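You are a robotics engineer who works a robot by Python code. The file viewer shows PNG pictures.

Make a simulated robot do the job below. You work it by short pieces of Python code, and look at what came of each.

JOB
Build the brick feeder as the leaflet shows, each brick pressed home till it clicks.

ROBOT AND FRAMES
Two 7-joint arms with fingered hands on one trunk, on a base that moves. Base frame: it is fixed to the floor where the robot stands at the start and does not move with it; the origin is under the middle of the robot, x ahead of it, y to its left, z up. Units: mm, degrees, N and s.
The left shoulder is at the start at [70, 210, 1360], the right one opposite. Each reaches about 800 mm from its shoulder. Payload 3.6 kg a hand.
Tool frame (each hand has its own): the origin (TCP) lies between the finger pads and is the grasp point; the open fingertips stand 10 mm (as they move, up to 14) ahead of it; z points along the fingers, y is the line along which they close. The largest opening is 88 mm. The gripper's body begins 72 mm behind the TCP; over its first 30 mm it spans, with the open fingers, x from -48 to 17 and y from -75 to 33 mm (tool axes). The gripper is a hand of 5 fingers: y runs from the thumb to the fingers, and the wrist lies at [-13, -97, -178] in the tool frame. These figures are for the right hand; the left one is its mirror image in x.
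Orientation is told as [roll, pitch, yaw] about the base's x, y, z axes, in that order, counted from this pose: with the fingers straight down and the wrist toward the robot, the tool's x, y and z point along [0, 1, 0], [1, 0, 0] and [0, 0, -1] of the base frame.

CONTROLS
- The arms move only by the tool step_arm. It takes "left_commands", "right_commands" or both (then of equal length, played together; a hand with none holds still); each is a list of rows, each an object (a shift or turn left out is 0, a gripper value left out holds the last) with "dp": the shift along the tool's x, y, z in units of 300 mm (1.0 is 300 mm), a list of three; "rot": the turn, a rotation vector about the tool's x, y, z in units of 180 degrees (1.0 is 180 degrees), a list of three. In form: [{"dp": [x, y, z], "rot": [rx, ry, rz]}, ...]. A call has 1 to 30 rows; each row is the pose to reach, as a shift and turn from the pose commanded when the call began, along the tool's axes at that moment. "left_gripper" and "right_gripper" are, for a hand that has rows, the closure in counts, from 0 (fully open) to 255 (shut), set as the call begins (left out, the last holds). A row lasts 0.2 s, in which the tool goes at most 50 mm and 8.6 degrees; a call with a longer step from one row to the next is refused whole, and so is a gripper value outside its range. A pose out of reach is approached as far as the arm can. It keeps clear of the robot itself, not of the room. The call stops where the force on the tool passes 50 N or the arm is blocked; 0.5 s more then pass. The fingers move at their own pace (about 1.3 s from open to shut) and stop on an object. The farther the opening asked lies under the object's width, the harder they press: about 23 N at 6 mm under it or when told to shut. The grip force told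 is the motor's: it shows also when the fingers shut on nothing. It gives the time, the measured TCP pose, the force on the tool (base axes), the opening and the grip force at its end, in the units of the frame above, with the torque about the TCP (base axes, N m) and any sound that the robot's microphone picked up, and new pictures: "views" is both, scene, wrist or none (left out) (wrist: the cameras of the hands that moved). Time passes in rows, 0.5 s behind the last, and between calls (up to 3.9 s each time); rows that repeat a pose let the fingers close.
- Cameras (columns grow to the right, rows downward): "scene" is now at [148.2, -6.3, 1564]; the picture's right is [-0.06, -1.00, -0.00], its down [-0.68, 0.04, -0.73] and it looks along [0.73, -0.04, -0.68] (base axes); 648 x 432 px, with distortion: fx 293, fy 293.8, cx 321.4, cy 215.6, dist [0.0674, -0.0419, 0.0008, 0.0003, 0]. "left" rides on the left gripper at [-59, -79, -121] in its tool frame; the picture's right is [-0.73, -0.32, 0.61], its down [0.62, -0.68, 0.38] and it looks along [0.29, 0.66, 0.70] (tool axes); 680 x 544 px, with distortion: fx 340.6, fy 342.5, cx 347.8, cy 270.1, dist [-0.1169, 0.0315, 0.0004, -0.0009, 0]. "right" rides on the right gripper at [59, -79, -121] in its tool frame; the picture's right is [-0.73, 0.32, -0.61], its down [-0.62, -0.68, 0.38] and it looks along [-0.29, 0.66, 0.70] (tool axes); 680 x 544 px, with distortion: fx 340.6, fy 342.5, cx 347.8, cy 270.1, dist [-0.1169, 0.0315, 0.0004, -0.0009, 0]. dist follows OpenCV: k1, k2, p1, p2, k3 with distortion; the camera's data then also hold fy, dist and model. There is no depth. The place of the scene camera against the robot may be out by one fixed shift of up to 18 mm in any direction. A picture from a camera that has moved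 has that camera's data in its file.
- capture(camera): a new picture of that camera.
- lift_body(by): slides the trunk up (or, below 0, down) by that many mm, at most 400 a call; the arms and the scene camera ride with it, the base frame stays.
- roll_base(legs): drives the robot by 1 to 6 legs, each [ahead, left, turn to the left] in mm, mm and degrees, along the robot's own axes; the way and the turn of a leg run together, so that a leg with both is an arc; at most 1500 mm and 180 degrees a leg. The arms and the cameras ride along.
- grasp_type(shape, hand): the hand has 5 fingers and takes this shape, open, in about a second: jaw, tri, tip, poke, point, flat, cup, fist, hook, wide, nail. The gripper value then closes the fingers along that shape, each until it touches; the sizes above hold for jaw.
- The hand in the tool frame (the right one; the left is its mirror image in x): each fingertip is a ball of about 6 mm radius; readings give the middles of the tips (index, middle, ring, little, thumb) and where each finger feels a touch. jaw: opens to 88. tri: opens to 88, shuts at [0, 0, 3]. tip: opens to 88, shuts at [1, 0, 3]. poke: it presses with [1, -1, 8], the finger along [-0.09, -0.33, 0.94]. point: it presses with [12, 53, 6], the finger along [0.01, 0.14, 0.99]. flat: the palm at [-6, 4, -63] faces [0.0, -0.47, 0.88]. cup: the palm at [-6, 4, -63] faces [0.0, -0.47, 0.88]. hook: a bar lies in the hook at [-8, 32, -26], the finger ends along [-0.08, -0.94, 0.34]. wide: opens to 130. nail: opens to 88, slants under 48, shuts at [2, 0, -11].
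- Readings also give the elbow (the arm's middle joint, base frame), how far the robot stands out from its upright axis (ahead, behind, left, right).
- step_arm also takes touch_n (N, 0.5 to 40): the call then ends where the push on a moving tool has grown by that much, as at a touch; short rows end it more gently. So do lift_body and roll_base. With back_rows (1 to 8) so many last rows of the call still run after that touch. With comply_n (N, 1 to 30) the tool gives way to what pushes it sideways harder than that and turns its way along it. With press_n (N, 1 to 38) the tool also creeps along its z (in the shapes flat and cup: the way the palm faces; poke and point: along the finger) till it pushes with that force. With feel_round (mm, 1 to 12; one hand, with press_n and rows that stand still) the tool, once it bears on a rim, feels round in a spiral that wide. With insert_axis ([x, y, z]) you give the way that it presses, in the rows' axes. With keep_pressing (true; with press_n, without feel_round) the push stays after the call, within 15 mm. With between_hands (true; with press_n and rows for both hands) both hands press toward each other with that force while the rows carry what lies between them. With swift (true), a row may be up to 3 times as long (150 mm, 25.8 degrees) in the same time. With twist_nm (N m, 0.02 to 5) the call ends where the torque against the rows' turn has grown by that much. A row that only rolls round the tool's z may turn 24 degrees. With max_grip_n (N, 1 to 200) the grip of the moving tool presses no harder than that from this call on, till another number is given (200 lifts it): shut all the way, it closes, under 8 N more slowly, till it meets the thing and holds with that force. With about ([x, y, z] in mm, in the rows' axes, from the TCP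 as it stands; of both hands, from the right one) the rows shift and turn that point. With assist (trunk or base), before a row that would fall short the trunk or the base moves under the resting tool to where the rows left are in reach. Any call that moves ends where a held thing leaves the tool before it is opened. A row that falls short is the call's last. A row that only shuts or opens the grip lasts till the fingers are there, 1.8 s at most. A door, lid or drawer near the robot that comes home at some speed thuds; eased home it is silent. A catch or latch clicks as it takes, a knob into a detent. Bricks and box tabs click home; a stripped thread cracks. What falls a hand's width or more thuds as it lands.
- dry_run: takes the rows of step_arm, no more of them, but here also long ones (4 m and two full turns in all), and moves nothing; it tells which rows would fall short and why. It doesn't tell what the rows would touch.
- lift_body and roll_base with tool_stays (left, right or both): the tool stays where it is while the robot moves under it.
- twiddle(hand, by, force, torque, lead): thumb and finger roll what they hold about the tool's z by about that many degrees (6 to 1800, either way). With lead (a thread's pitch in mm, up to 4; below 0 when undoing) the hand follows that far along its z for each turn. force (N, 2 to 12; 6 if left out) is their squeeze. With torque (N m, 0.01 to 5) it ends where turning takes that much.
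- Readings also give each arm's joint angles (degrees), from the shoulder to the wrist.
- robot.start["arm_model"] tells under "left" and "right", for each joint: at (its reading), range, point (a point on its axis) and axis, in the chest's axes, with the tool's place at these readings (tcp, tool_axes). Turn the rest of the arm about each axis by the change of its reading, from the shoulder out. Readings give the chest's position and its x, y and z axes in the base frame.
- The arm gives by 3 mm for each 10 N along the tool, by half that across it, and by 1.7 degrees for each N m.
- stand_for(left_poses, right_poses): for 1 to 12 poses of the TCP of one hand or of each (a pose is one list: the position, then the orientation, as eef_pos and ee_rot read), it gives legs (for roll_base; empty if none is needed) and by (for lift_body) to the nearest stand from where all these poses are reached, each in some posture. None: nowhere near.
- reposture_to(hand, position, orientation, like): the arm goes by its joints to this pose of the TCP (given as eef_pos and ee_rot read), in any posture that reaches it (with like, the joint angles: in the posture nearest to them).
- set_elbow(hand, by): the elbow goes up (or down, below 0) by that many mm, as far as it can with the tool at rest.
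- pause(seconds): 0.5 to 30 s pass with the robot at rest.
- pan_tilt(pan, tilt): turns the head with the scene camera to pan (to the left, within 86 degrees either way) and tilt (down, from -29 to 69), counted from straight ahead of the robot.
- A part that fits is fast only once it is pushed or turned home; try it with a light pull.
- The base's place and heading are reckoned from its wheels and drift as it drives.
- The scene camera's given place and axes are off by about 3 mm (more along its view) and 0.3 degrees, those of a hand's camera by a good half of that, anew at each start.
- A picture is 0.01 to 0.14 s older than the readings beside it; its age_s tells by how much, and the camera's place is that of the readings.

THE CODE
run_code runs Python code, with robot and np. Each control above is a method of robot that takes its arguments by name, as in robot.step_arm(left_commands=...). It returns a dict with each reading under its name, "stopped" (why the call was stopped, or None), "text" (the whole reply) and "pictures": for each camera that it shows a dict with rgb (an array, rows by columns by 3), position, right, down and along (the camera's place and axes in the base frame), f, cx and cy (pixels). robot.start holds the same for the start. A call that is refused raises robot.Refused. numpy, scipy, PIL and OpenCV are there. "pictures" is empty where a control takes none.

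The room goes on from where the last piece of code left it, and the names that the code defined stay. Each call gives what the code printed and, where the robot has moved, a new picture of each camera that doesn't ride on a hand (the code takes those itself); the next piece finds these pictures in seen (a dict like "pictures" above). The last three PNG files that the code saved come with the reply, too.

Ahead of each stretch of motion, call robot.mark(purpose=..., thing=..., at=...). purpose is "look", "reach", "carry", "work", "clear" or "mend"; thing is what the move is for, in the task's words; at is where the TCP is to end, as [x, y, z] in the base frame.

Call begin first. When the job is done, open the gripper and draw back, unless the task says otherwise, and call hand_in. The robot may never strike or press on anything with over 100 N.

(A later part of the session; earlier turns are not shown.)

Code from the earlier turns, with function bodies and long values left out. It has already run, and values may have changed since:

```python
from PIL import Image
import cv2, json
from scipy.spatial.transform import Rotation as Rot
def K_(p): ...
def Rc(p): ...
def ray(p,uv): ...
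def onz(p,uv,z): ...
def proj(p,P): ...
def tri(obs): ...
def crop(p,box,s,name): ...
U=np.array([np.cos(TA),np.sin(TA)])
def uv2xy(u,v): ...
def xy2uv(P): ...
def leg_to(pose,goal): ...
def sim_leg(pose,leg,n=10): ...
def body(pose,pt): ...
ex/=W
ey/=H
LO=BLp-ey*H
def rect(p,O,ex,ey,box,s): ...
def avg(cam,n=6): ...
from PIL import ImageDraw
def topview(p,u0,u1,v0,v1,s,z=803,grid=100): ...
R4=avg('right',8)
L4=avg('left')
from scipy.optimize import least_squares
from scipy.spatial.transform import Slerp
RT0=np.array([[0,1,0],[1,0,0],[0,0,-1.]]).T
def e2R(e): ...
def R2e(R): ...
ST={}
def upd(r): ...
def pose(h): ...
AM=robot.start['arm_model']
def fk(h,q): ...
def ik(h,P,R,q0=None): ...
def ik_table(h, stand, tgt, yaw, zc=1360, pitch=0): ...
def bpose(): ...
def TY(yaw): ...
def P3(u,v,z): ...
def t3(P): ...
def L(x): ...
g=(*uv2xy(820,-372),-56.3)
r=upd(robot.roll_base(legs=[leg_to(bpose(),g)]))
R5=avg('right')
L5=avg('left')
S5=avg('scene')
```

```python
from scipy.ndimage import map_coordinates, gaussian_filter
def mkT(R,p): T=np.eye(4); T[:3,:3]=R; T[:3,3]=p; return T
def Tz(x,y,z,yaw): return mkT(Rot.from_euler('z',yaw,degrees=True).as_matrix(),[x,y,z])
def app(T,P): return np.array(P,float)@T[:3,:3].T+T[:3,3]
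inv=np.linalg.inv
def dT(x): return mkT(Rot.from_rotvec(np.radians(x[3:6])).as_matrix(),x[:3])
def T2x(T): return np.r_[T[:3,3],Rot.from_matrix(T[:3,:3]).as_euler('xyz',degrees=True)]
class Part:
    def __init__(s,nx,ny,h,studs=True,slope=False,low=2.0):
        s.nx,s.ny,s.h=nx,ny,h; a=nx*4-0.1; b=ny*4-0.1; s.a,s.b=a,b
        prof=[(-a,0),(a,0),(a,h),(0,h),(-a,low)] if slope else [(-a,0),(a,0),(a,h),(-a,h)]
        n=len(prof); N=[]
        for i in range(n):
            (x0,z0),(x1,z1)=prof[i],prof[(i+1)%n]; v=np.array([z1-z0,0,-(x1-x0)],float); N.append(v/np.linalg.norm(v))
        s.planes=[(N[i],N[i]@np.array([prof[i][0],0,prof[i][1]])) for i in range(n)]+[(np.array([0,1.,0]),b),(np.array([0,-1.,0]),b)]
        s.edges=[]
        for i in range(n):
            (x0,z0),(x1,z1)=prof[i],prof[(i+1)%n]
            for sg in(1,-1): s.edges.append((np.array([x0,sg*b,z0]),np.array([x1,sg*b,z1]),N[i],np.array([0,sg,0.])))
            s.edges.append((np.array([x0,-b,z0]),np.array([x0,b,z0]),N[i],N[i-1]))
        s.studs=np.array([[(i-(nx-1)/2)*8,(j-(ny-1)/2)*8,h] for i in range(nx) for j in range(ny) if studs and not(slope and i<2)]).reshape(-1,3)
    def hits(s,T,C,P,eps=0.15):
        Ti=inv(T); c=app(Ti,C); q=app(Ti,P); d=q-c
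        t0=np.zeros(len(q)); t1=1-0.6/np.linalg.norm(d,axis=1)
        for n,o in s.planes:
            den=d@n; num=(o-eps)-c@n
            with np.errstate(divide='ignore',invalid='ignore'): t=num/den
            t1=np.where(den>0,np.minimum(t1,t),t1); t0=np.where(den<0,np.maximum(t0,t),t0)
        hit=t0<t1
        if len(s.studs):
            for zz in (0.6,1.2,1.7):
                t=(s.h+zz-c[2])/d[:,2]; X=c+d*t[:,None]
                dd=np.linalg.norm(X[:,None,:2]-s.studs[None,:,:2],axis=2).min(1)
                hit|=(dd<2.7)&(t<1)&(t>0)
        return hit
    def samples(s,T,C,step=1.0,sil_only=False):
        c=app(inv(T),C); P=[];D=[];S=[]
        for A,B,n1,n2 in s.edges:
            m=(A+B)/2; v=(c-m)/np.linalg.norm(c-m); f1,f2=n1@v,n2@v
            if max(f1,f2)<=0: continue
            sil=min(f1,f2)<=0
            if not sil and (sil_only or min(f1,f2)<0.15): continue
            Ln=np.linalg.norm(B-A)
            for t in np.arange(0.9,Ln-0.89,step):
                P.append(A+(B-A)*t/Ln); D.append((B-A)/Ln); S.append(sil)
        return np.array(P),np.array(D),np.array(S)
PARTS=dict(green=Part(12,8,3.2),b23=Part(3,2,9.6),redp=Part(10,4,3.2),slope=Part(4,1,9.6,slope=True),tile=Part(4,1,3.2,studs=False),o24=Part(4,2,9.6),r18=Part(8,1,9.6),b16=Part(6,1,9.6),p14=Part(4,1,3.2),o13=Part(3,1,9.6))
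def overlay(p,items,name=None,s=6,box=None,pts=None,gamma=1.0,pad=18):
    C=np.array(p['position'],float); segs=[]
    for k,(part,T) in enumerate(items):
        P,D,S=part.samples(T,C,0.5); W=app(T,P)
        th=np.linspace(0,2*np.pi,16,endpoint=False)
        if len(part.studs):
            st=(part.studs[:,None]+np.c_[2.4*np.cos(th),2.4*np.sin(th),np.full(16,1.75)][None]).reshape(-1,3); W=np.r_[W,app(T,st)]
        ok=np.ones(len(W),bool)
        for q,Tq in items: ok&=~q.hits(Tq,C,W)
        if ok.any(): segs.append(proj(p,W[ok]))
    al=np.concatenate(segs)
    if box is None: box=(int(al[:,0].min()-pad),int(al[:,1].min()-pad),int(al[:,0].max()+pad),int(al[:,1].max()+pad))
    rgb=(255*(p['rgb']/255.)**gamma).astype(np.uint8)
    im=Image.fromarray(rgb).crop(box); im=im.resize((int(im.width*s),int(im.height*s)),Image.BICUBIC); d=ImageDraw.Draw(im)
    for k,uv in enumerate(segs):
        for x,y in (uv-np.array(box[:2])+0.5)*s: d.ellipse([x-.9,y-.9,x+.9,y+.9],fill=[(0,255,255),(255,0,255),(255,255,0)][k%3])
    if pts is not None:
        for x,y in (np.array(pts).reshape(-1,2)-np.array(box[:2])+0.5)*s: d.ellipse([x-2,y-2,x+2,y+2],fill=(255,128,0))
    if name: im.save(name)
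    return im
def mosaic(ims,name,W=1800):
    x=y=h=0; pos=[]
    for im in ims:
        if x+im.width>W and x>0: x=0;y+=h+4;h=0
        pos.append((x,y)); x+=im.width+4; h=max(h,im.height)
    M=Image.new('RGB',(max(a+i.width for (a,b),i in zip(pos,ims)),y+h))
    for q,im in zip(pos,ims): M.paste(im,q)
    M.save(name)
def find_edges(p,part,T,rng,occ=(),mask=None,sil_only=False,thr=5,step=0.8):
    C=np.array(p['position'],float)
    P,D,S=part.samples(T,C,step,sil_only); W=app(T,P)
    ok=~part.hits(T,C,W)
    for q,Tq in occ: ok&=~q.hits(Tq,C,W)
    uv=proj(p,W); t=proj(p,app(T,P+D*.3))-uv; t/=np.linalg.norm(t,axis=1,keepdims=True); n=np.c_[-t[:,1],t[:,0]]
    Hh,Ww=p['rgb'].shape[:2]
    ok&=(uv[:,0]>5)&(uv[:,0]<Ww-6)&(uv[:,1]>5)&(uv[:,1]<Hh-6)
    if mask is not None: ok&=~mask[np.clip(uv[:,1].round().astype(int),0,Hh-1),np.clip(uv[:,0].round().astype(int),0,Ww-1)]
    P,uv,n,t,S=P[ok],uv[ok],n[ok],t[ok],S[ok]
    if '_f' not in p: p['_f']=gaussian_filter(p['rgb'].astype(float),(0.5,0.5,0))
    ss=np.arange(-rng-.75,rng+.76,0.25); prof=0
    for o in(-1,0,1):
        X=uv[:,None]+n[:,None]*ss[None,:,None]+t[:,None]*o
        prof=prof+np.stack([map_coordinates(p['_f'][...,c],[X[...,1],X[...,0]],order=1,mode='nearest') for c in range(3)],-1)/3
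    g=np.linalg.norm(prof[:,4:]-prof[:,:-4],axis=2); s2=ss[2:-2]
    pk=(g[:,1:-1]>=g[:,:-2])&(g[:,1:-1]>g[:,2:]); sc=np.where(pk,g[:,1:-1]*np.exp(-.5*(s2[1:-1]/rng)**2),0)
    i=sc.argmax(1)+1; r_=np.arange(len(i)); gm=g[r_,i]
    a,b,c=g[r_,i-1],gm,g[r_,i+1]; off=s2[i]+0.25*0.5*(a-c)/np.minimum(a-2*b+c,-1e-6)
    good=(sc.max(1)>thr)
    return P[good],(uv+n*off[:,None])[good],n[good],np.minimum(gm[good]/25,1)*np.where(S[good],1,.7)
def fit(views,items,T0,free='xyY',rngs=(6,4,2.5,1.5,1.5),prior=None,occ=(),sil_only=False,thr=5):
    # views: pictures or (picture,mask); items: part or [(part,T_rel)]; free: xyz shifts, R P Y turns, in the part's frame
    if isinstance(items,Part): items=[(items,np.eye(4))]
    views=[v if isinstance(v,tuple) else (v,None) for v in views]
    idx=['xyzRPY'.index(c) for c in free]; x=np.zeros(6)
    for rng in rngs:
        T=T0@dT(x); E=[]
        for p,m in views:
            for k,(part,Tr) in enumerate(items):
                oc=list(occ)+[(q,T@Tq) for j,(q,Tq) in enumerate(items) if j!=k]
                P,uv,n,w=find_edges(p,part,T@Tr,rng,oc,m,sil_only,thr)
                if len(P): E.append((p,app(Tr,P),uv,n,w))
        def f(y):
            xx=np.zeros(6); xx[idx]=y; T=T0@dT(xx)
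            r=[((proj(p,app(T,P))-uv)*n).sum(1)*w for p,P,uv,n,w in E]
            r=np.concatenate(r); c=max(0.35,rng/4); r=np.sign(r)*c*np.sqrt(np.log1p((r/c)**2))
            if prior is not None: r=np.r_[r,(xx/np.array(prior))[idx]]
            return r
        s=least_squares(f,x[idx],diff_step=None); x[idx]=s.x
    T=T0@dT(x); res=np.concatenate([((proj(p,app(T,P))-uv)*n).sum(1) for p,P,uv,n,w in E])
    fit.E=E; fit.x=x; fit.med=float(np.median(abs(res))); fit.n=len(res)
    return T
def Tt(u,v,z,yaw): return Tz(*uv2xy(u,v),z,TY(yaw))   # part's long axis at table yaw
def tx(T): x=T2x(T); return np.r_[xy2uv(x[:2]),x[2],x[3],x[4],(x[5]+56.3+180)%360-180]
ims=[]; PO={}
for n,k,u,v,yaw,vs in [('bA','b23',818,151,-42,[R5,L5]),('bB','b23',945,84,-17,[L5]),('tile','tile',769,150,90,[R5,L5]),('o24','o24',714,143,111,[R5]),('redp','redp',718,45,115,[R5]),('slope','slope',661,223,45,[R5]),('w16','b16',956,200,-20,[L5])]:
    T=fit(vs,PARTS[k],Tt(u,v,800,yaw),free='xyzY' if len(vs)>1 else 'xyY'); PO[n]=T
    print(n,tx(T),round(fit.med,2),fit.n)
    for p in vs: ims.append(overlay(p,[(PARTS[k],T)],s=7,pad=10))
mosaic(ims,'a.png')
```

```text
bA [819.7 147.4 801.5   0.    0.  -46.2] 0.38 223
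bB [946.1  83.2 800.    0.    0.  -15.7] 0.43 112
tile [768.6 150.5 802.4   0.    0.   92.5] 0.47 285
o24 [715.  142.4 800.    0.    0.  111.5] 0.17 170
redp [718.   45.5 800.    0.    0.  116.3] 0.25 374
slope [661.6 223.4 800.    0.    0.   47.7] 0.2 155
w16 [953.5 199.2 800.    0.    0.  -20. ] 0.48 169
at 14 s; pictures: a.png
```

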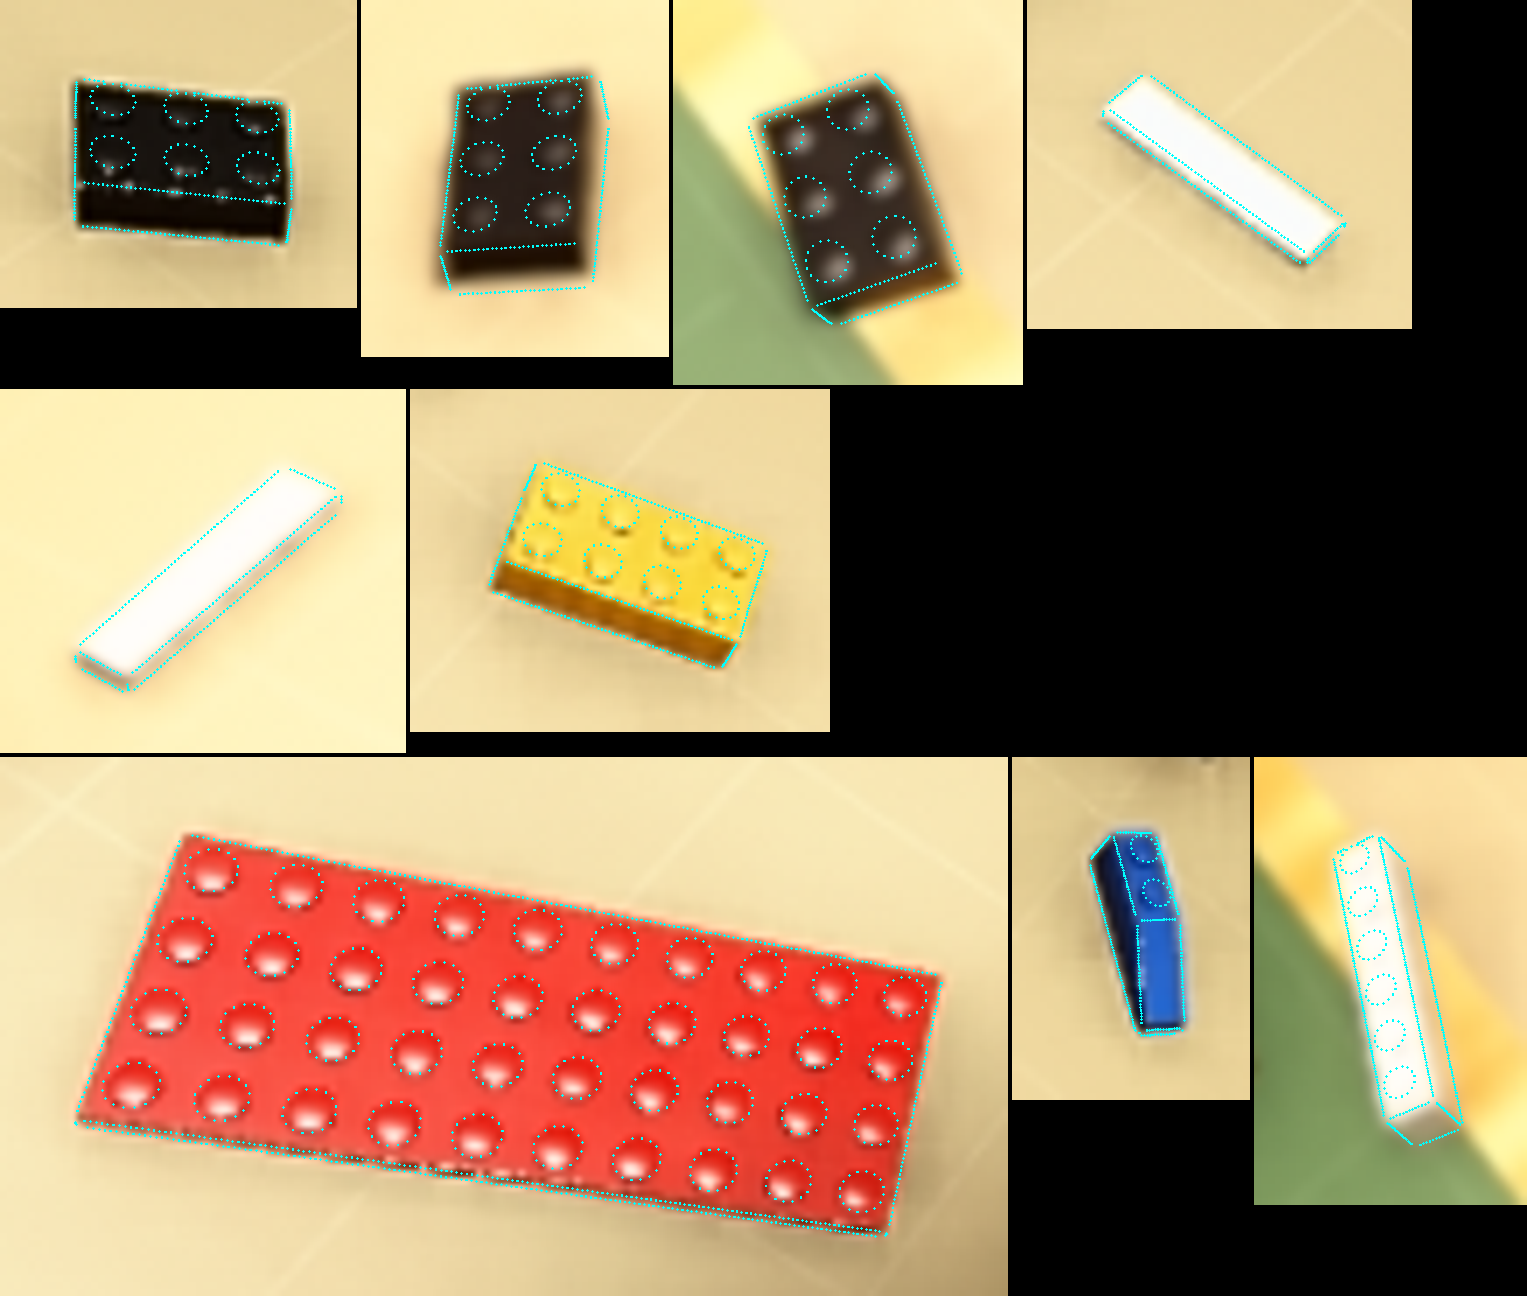

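```python
def Rtool(yaw,pitch=0,roll=0):  # table yaw; pitch and roll about the hand's own level axes
    return Rot.from_euler('z',TY(yaw),degrees=True).as_matrix()@e2R([roll,pitch,0])
def counts(gap): return int(np.clip(round(255*(1-gap/88.)),0,255))
def plan(h,way,vmax=42,wmax=7.8,n=None,blend=True,start=None,rot_done=1.0,rot_start=0.0):
    p0,R0=start or pose(h)
    pts=[p0]+[np.array(w[0],float) for w in way]; Rs=[R0]
    for w in way: Rs.append(w[1] if w[1] is not None else None)
    P=np.array(pts)
    # round the corners
    path=[P[0]]; knot=[0]
    for i in range(1,len(P)-1):
        a,b,c=P[i-1],P[i],P[i+1]; la,lc=np.linalg.norm(a-b),np.linalg.norm(c-b)
        rr=min(la,lc)*0.45 if blend else 0
        if len(way[i-1])>2: rr=min(rr,way[i-1][2])
        A=b+(a-b)/max(la,1e-6)*rr; Cc=b+(c-b)/max(lc,1e-6)*rr
        for t in np.linspace(0,1,9): path.append((1-t)**2*A+2*t*(1-t)*b+t*t*Cc)
        knot.append(len(path)-5)
    path.append(P[-1]); knot.append(len(path)-1); path=np.array(path)
    s=np.r_[0,np.cumsum(np.linalg.norm(np.diff(path,axis=0),axis=1)+1e-6)]
    if Rs[-1] is None: Rs[-1]=[R for R in Rs if R is not None][-1]
    ks=[(s[k],R) for k,R in zip(knot,Rs) if R is not None]
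    sl=Slerp([k for k,_ in ks],Rot.from_matrix([R for _,R in ks]))
    ss=np.linspace(0,s[-1],400); PP=np.stack([np.interp(ss,s,path[:,i]) for i in range(3)],1); RR=sl(np.clip(ss,0,ks[-1][0]))
    dw=np.degrees((RR[1:]*RR[:-1].inv()).magnitude()); dl=np.linalg.norm(np.diff(PP,axis=0),axis=1)
    cost=np.r_[0,np.cumsum(np.maximum(dl/vmax,dw/wmax)+1e-9)]
    if n is None: n=int(np.ceil(cost[-1]+(1.6 if cost[-1]>1 else 0.6*cost[-1])))
    n=max(n,1); w=np.ones(n)
    if n>=5: w[0]=.45;w[1]=.85;w[-2]=.75;w[-1]=.35
    elif n>=3: w[0]=.6;w[-1]=.5
    tt=np.cumsum(w)/w.sum()*cost[-1]; si=np.interp(tt,cost,ss); rows=[]
    for x in si:
        p=np.array([np.interp(x,s,path[:,i]) for i in range(3)]); R=sl(min(x,ks[-1][0])).as_matrix()
        rows.append(dict(dp=L(R0.T@(p-p0)/300),rot=L(Rot.from_matrix(R0.T@R).as_rotvec()/np.pi)))
    return rows
def brief(r,h):
    p,R=pose(h); e=R2e(Rot.from_euler('z',56.3,degrees=True).as_matrix()@R)
    extra=[l for l in r['text'].split('\n') if not l.startswith(('left_','right_','trunk travel','robot x','stands out','chest ','head pan','time'))]
    print(h,'t',r.get('time'),'uvz',t3(p),'rpy',e,'F',ST[h+'_wrist_force'],'gap',ST[h+'_finger_gap'],'grip',ST[h+'_grasp_force'],'stop',r['stopped'],extra)
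def step(h,rows,gap=None,**kw):
    a={h+'_commands':rows}
    if gap is not None: a[h+'_gripper']=counts(gap)
    r=upd(robot.step_arm(**a,**kw)); brief(r,h); return r
def move(h,way,gap=None,vmax=42,wmax=7.8,n=None,hold=0,**kw):
    rows=plan(h,way,vmax,wmax,n); rows+= [rows[-1]]*hold
    return step(h,rows,gap,**kw)
def dry(h,way,**kw):
    rows=plan(h,way,**kw); r=robot.dry_run(**{h+'_commands':rows}); print(len(rows),r['text']); return r
def shot(h,n=4):
    p=avg(h,n); 
    if h!='scene': p['tcp']=mkT(pose(h)[1],pose(h)[0]); p['tips']=np.array(ST[h+'_fingertips']); p['hand']=h
    return p
way=[(P3(819.7,147.4,858),Rtool(44))]
dry('right',way)
robot.mark(purpose="reach",thing="black 2x3 brick",at=L(way[-1][0]))
r=upd(robot.grasp_type(shape='tri',hand='right'))
r=move('right',way,gap=32)
print(r['text'])
A1=shot('right'); LA1=shot('left')
crop(A1,(0,0,680,544),2,'a.png'); crop(LA1,(0,0,680,544),2,'b.png')
```

```text
8 every row is in reach
right fingertips at the last pose, as now bent (base frame): [[1135.0, 678.0, 857.0], [1133.0, 664.0, 856.0], [1130.0, 651.0, 859.0], [1125.0, 638.0, 875.0], [1037.0, 694.0, 858.0]]
right t 18.2 uvz [820.2 149.1 858.9] rpy [-0.2  0.1 43.7] F [0.7, 0.0, -0.1] gap 30.1 grip 0.1 stop None ["right joints allow a turn about the tool's z of: [60.0, -60.0]"]
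time: 18.2
left_eef_pos: [1169.1, 852.0, 962.9]
left_ee_rot: [0.0, 0.0, -56.4]
left_wrist_force: [-0.1, -0.4, -0.5]
left_moment: [0.03, -0.03, -0.01]
left_finger_gap: 87.7
left_grasp_force: 0.0
left_shape: jaw
left_fingertips: [[-4.9, 48.7, 2.4], [9.1, 50.3, 2.9], [23.2, 50.2, 0.2], [35.5, 47.9, -15.4], [0.1, -49.2, 0.5]]
left_joint angles: [-6.6, 12.7, -14.4, 122.5, -1.0, -77.5, 19.3]
left_elbow: [1055.4, 1210.9, 1059.1]
right_eef_pos: [1088.1, 682.0, 858.9]
right_ee_rot: [-0.2, 0.1, -12.6]
right_wrist_force: [0.7, 0.0, -0.1]
right_moment: [-0.01, 0.01, -0.03]
right_finger_gap: 30.1
right_grasp_force: 0.1
right_shape: tri
right_fingertips: [[7.4, 21.4, 4.2], [-7.6, 21.3, 3.0], [-20.9, -5.9, -46.9], [-31.3, -7.1, -51.9], [-0.1, -22.6, 2.4]]
right_joint angles: [31.9, 13.5, -57.0, 70.0, 33.4, -43.2, 0.6]
right_elbow: [716.7, 767.0, 1112.0]
right joints allow a turn about the tool's z of: [60.0, -60.0]
trunk travel left (down, up): [-896.0, 44.0]
robot x, y, heading: [792.6, 1113.9, -56.5]
stands out: [572.0, 267.0, 332.0, 336.0]
chest position: [796.5, 1112.7, 1359.1]
chest axes: [[0.5549, -0.8319, -0.002], [0.8319, 0.5549, -0.0003], [0.0013, -0.0015, 1.0]]
head pan, tilt: [14.9, 45.0]
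at 18 s; pictures: scene, a.png, b.png
```

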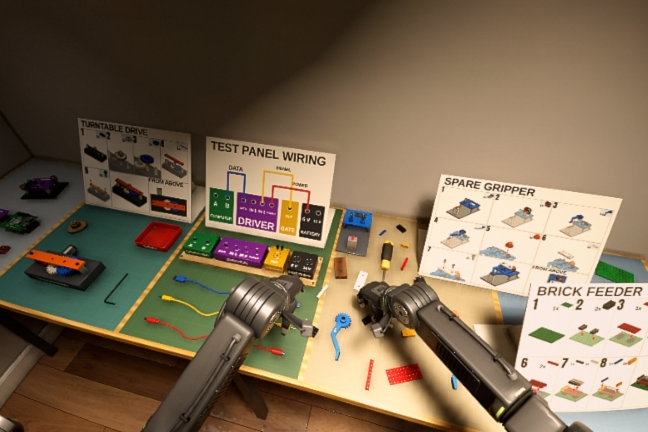

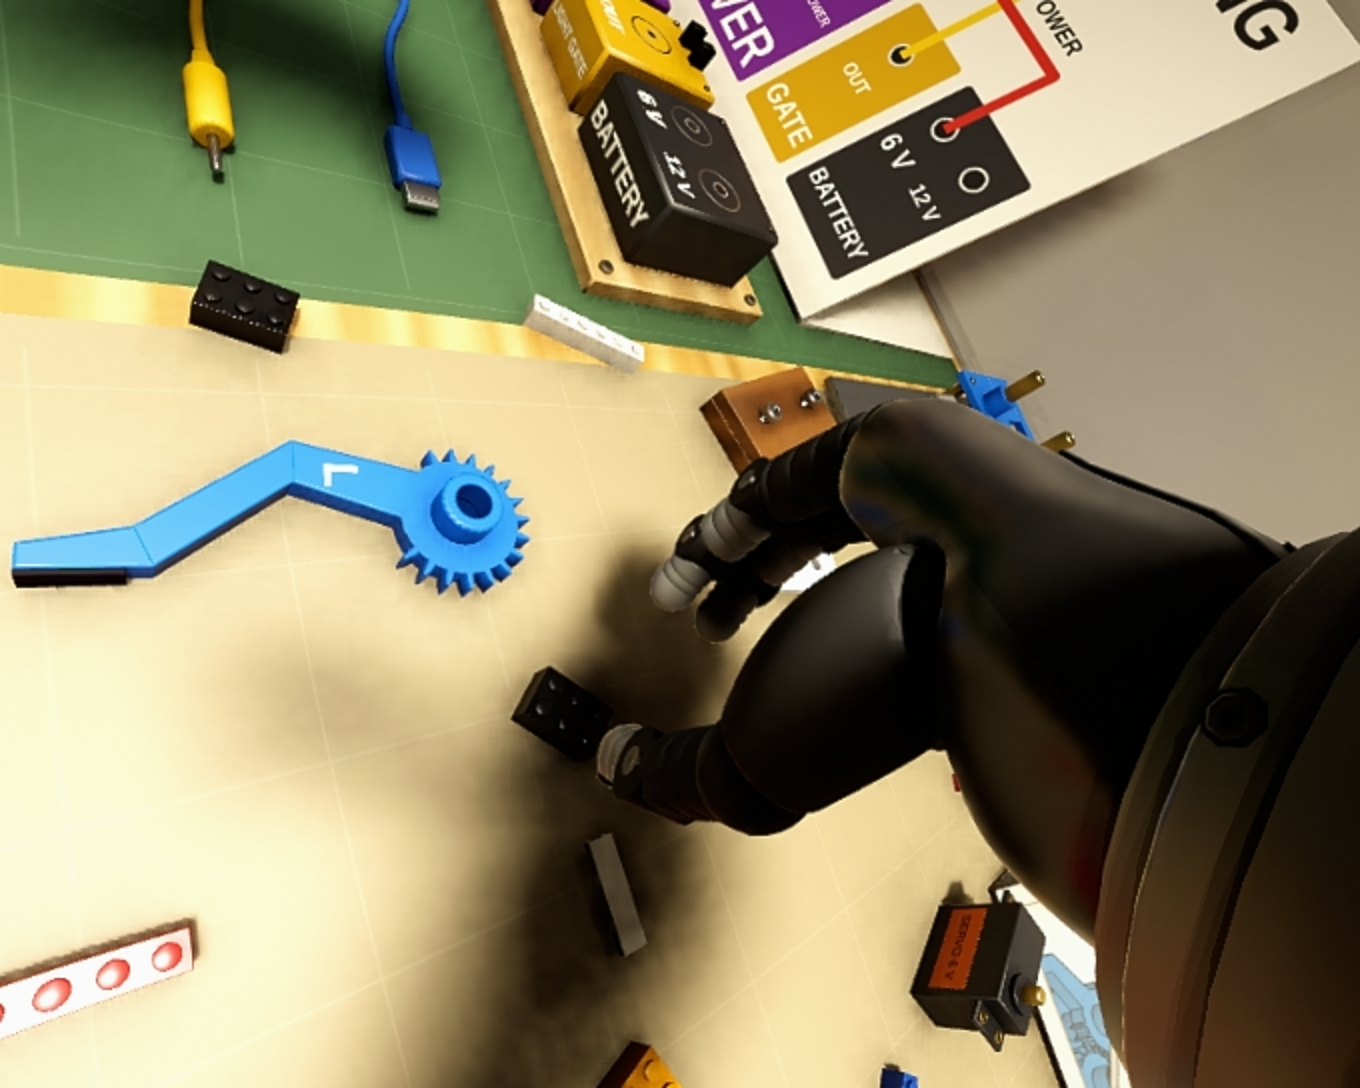

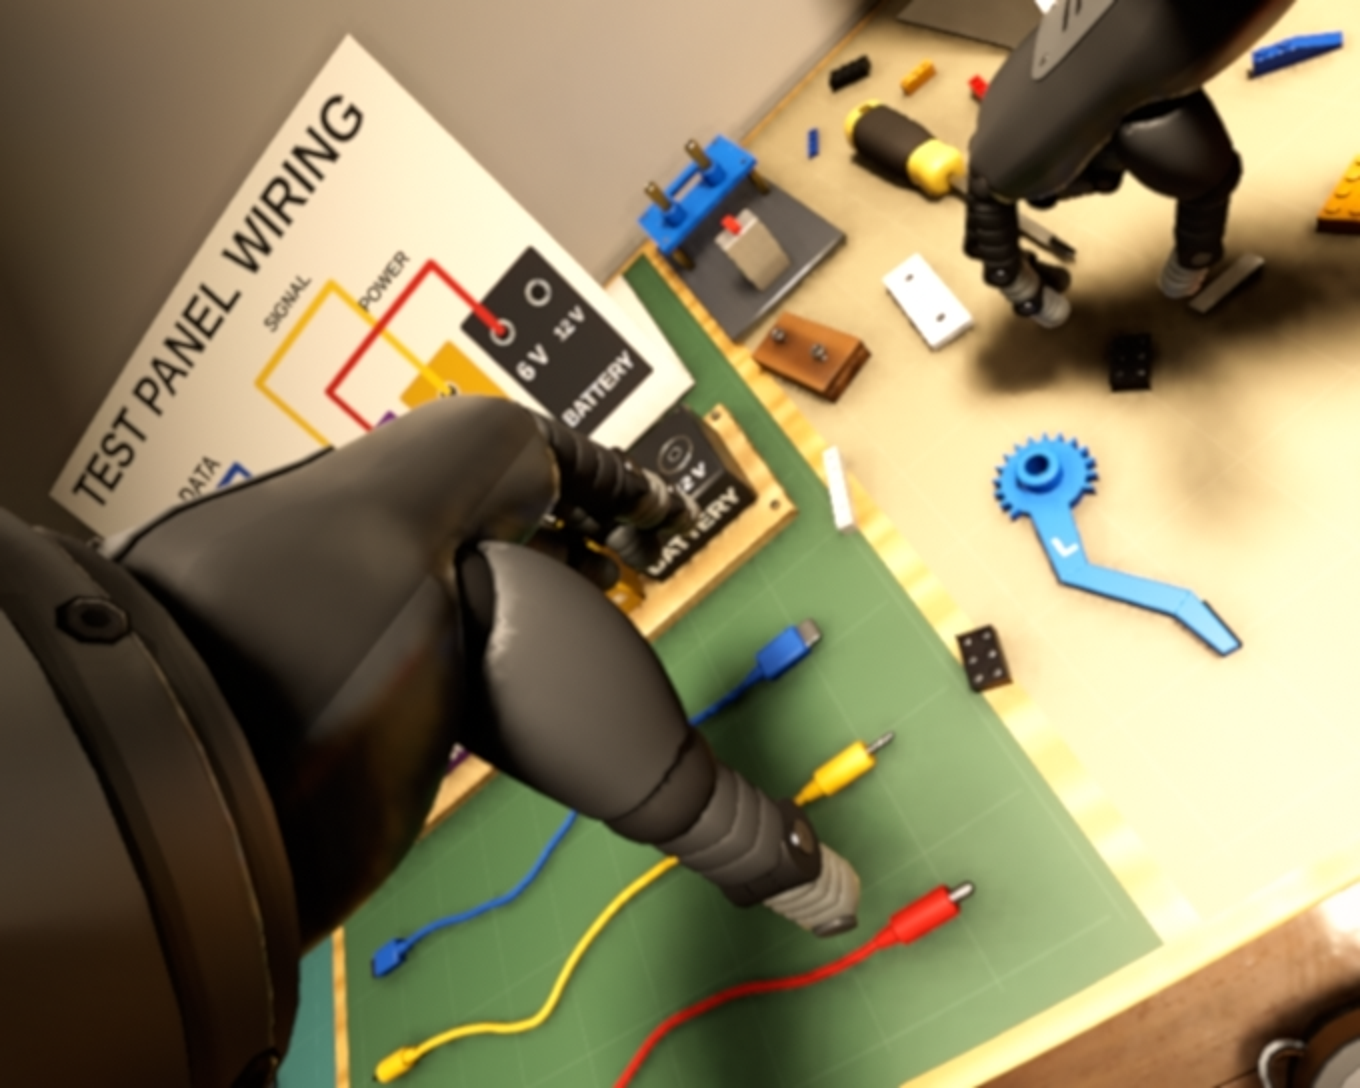

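```python
def fmask(p,grow=1.5,extra=()):
    Hh,Ww=p['rgb'].shape[:2]; m=np.zeros((Hh,Ww),np.uint8)
    return addmask(p,m,p,grow,extra)
def addmask(p,m,src,grow=1.5,extra=()):
    C=np.array(p['position']); T=src['tcp']; tips=src['tips']; sh=src.get('shape','tri')
    for i,t in enumerate(tips):
        if t[2]<-35: continue
        sg=-1 if i==4 else 1
        d1=np.array([0,sg*(9 if sh!='nail' else 14),-12.]) if i<4 else np.array([0,-(5 if sh!='nail' else 12),-13.])
        d2=d1+(np.array([0,12,-25.]) if i<4 else np.array([0,-4,-25.]))
        for a,b,r0,r1 in((t,t+d1,6,7),(t+d1,t+d2,7,9)):
            for s in np.linspace(0,1,10):
                W=app(T,a+(b-a)*s); uv=proj(p,W); z=(W-C)@Rc(p)[:,2]
                if z>20: cv2.circle(m,(int(round(uv[0])),int(round(uv[1]))),int(round((r0+(r1-r0)*s)*p['f']/z+grow)),1,-1)
    for poly in extra: cv2.fillPoly(m,[np.array(poly,np.int32)],1)
    return m>0
def showmask(p,m,box,s=6,gamma=.6):
    rgb=(255*(p['rgb']/255.)**gamma).astype(np.uint8)
    im=Image.fromarray(rgb).crop(box); im=np.array(im.resize((im.width*s,im.height*s),Image.BICUBIC))
    mm=np.array(Image.fromarray(m.astype(np.uint8)).crop(box).resize((im.shape[1],im.shape[0]),Image.NEAREST))
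    cs,_=cv2.findContours(mm,cv2.RETR_LIST,cv2.CHAIN_APPROX_NONE); cv2.drawContours(im,cs,-1,(0,255,0),1); return Image.fromarray(im)
m=fmask(A1)
ims=[showmask(A1,m,(240,220,420,430),4)]
for n,k in [('bA','b23'),('bB','b23'),('tile','tile'),('w16','b16')]:
    T=fit([(A1,m)],PARTS[k],PO[n]@dT([0,0,801-PO[n][2,3],0,0,0]),free='xyY',thr=2)
    print(n,tx(T),round(fit.med,2),fit.n)
    ims.append(overlay(A1,[(PARTS[k],T)],s=7,pad=10,gamma=.6))
    if n=='bA': TA_=T
for n,k,vs in [('bA','b23',[R5,(A1,m)]),('tile','tile',[R5,(A1,m)]),('w16','b16',[L5,(A1,m)]),('bB','b23',[L5,(A1,m)])]:
    T=fit(vs,PARTS[k],PO[n],free='xyzY',thr=2); print(n,tx(T),round(fit.med,2),fit.n)
mosaic(ims,'a.png')
print(inv(A1['tcp'])@mkT(Rc(A1),A1['position'])*1.0)
np.set_printoptions(precision=3); print(inv(A1['tcp'])@mkT(Rc(A1),A1['position'])); np.set_printoptions(precision=2)
```

```text
bA [820.  148.  801.    0.    0.  -44.8] 0.23 143
bB [946.5  81.7 801.    0.    0.  -17. ] 0.38 131
tile [769.4 150.5 801.    0.    0.   92.5] 0.13 114
w16 [953.7 196.2 801.    0.    0.  -20.3] 0.25 195
bA [820.  148.  800.6   0.    0.  -45. ] 0.31 279
tile [769.2 150.8 800.3   0.    0.   92.5] 0.21 258
w16 [954.2 196.7 800.5   0.    0.  -20.1] 0.31 353
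bB [945.5  81.5 801.9   0.    0.  -17.2] 0.5 284
[[  -0.7   -0.6   -0.3   59. ]
 [   0.3   -0.7    0.7  -81. ]
 [  -0.6    0.4    0.7 -121. ]
 [   0.     0.     0.     1. ]]
[[  -0.726   -0.625   -0.288   58.982]
 [   0.323   -0.68     0.658  -81.015]
 [  -0.607    0.385    0.695 -120.965]
 [   0.       0.       0.       1.   ]]
at 18 s; pictures: a.png
```

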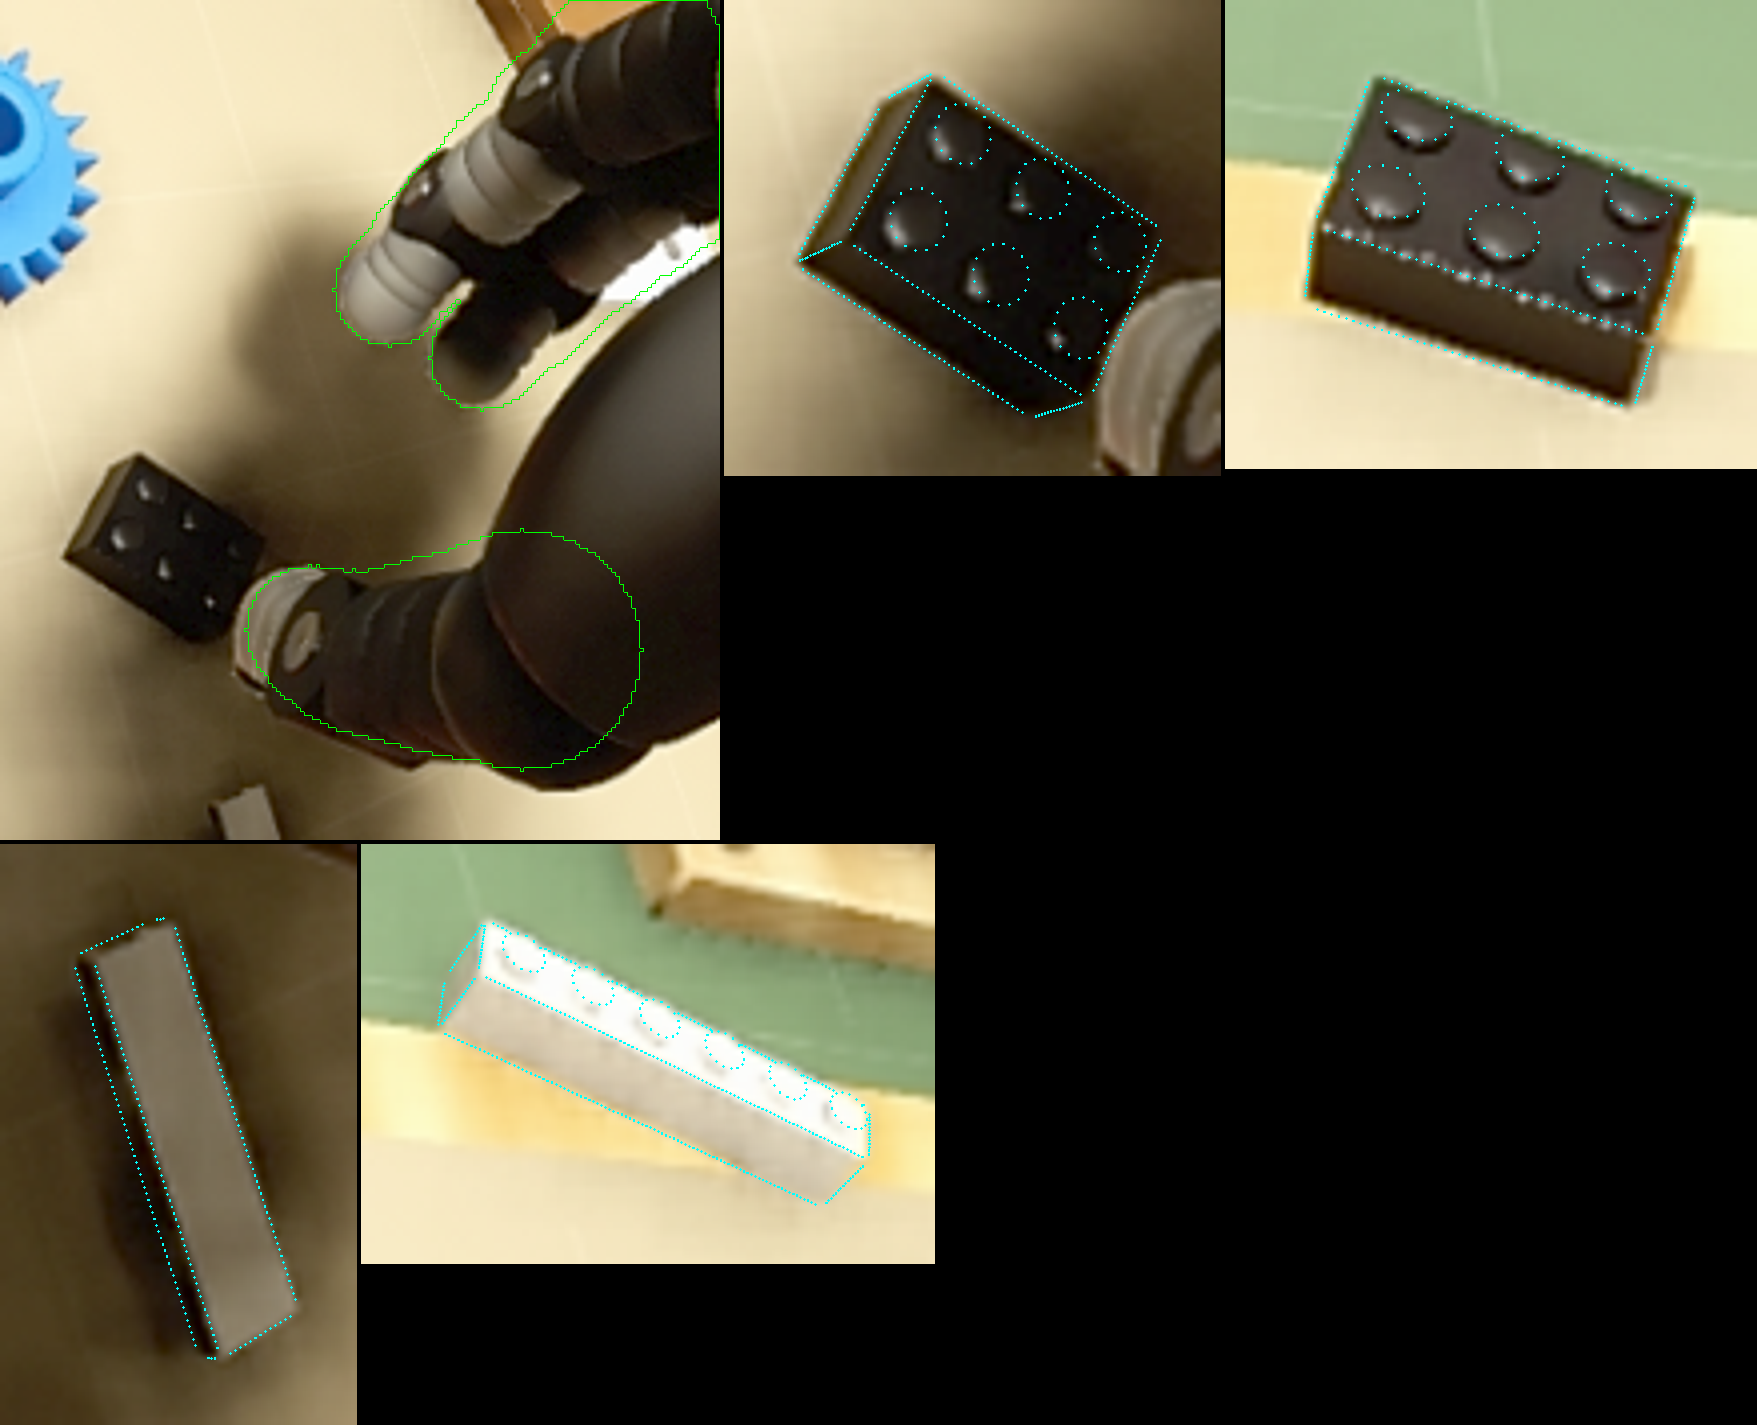

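```python
np.set_printoptions(precision=1)
def grip(h,gap=0,**kw):
    return step(h,[dict(dp=[0,0,0],rot=[0,0,0])],gap=gap,**kw)
way=[(P3(820,148,811.8),Rtool(45))]
robot.mark(purpose="reach",thing="black 2x3 brick",at=L(way[-1][0]))
r=move('right',way,vmax=20)
A2=shot('right')
r=grip('right',0,max_grip_n=15)
print(r['text'])
A3=shot('right',8); LA3=shot('left')
ims=[]
for p in(A2,A3):
    m=fmask(p,3); T=fit([(p,m)],PARTS['b23'],TA_@dT([0,0,-.5,0,0,0]),free='xyY',thr=1.5); print(tx(T),fit.med,fit.n,T2x(inv(p['tcp'])@T))
    ims.append(overlay(p,[(PARTS['b23'],T)],s=7,pad=30,gamma=.5))
ims.append(overlay(LA3,[(PARTS['b23'],T)],s=7,pad=30,gamma=.6))
mosaic(ims,'a.png')
```

```text
right t 19.5 uvz [819.1 146.5 810.8] rpy [ 0.   0.2 45.1] F [0.4, -0.2, 0.2] gap 30.1 grip 0.0 stop None ["right joints allow a turn about the tool's z of: [50.0, -40.0]"]
right t 21.4 uvz [819.1 146.6 810.4] rpy [-0.1  0.2 45.1] F [-0.1, -0.5, 0.4] gap 0.0 grip 15.5 stop None ["right joints allow a turn about the tool's z of: [50.0, -40.0]"]
time: 21.4
left_eef_pos: [1169.1, 852.1, 962.9]
left_ee_rot: [0.0, 0.0, -56.4]
left_wrist_force: [-0.2, 0.3, 0.2]
left_mean force: [0.02, 0.0, -0.02]
left_moment: [-0.01, -0.01, -0.01]
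left_finger_gap: 87.7
left_grasp_force: 0.1
left_shape: jaw
left_fingertips: [[-4.9, 48.7, 2.4], [9.1, 50.3, 2.9], [23.2, 50.2, 0.2], [35.5, 47.9, -15.4], [0.1, -49.2, 0.5]]
left_joint angles: [-6.6, 12.7, -14.4, 122.5, -1.0, -77.5, 19.3]
left_elbow: [1055.4, 1210.9, 1059.1]
right_eef_pos: [1085.8, 683.5, 810.4]
right_ee_rot: [-0.1, 0.2, -11.2]
right_wrist_force: [-0.1, -0.5, 0.4]
right_mean force: [-0.09, 0.13, -0.16]
right_moment: [0.02, 0.0, 0.0]
right_finger_gap: 0.0
right_grasp_force: 15.5
right_shape: tri
right_fingertips: [[7.9, 1.6, 3.6], [-8.2, 1.0, 2.2], [-20.4, -6.4, -47.4], [-31.1, -6.0, -53.6], [-0.6, -3.3, 1.0]]
right_joint angles: [32.0, 9.8, -58.8, 57.3, 38.4, -34.2, -7.2]
right_elbow: [734.9, 778.8, 1106.2]
right joints allow a turn about the tool's z of: [50.0, -40.0]
trunk travel left (down, up): [-896.0, 44.0]
robot x, y, heading: [792.6, 1113.9, -56.5]
stands out: [571.0, 267.0, 332.0, 317.0]
chest position: [796.6, 1112.8, 1359.1]
chest axes: [[0.5549, -0.8319, -0.002], [0.8319, 0.5549, -0.0003], [0.0014, -0.0015, 1.0]]
head pan, tilt: [14.9, 45.0]
[819.5 146.6 800.5   0.    0.  -51.4] 0.46997245279938715 78 [   0.2    0.5   10.3 -179.8   -0.  -173.5]
[819.8 148.7 800.5   0.    0.  -52.2] 0.5802311383540304 26 [  -1.     2.     9.9 -179.8   -0.1 -172.7]
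at 21 s; pictures: scene, a.png
```

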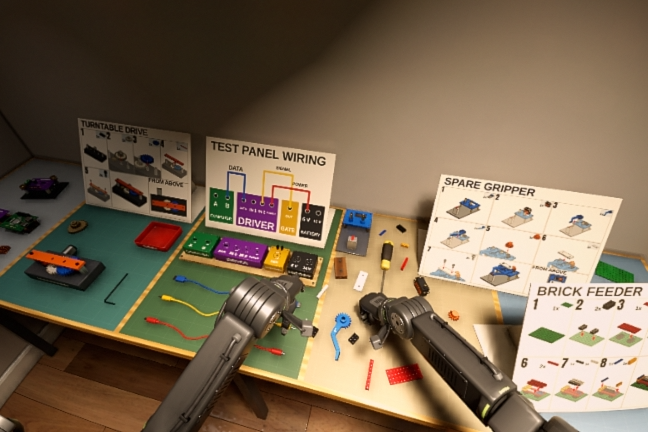

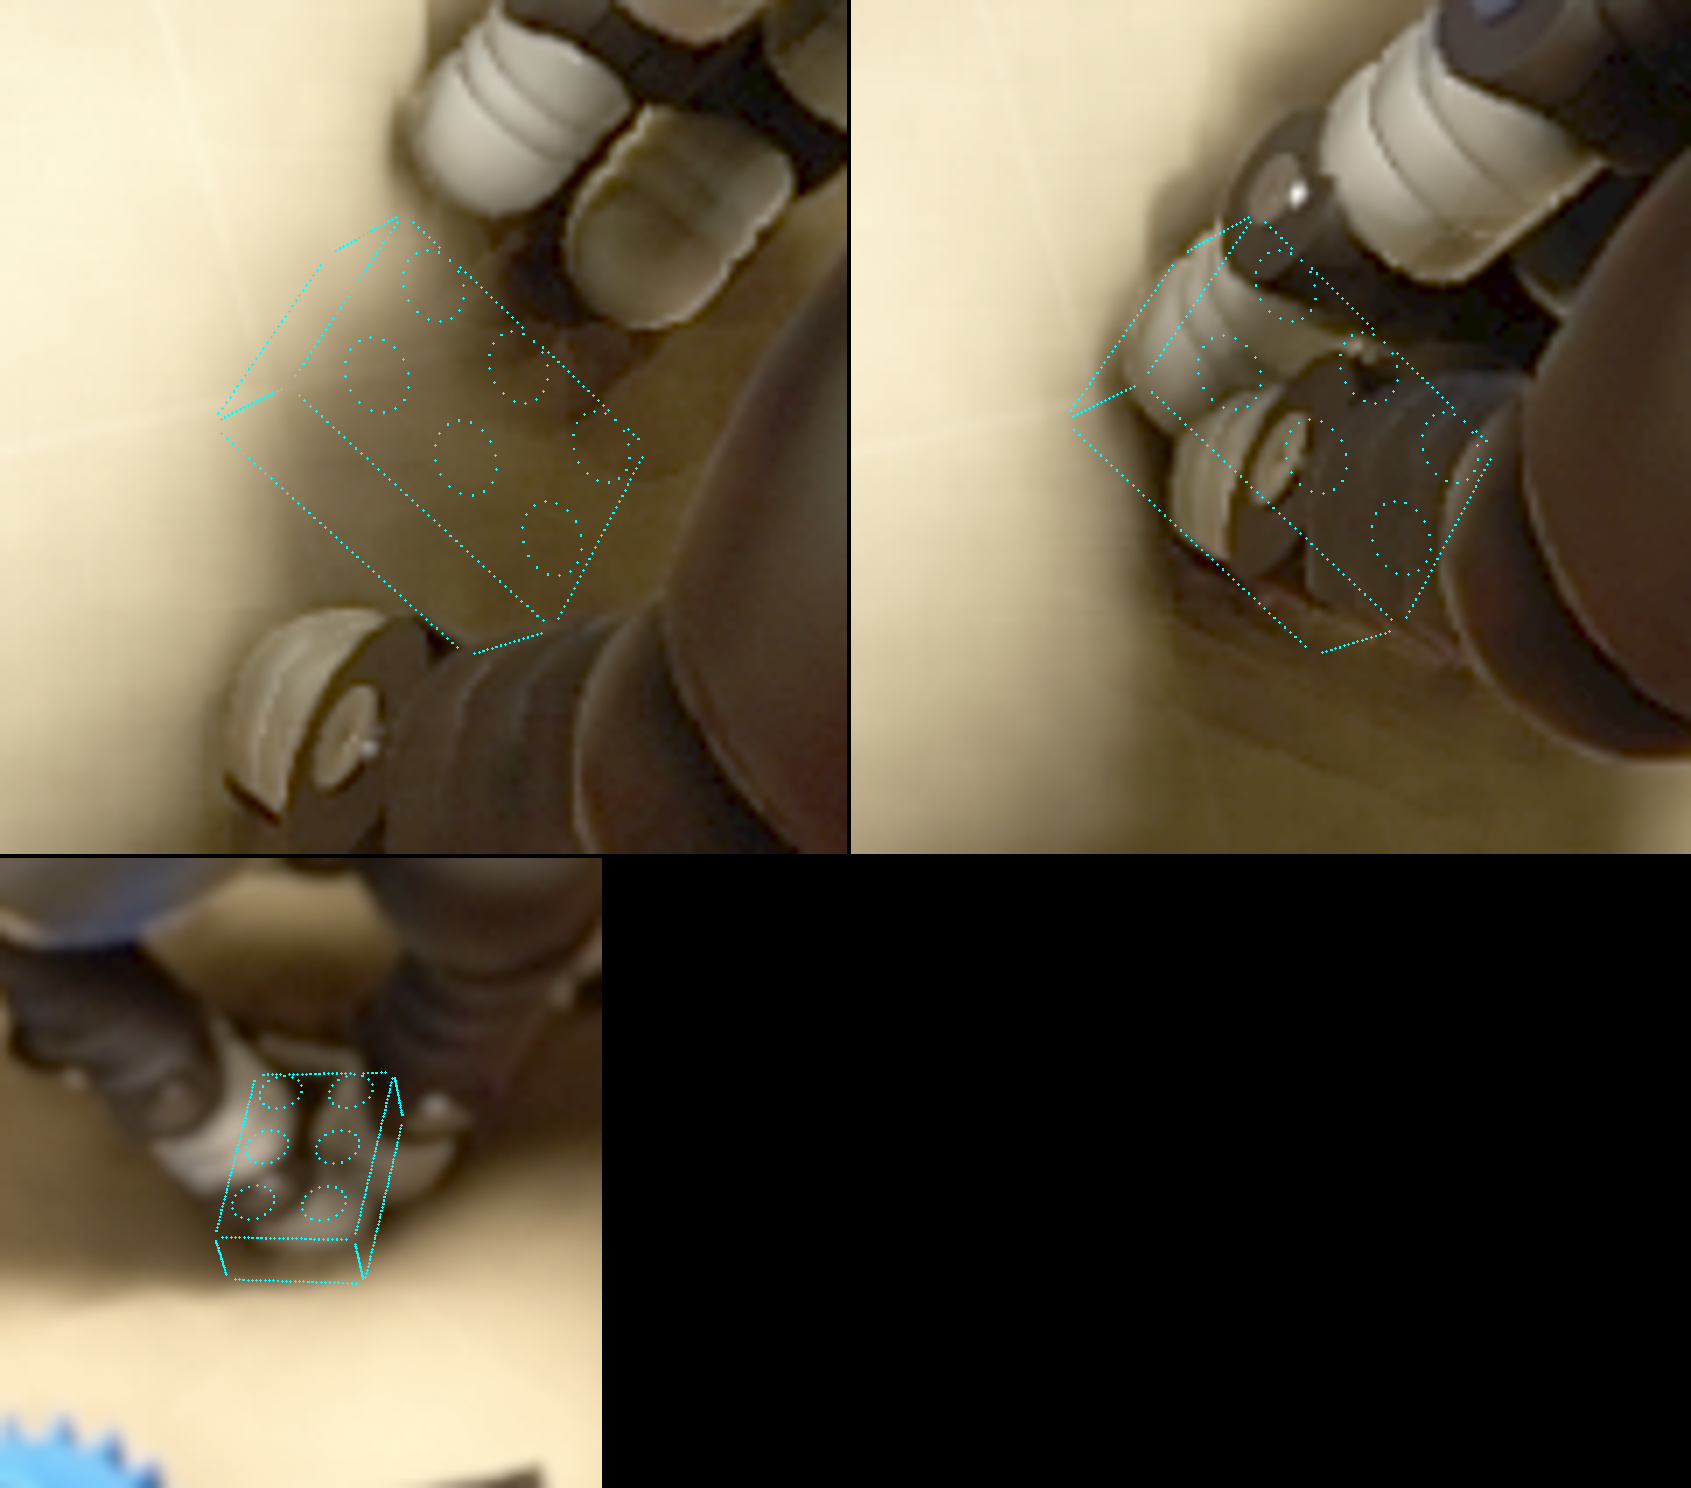

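```python
crop(A2,(0,0,680,544),2,'a.png'); crop(LA3,(340,0,680,400),3.5,'b.png'); crop(A3,(0,0,680,544),2,'c.png')
```

```text
at 21 s; pictures: a.png, b.png, c.png
```

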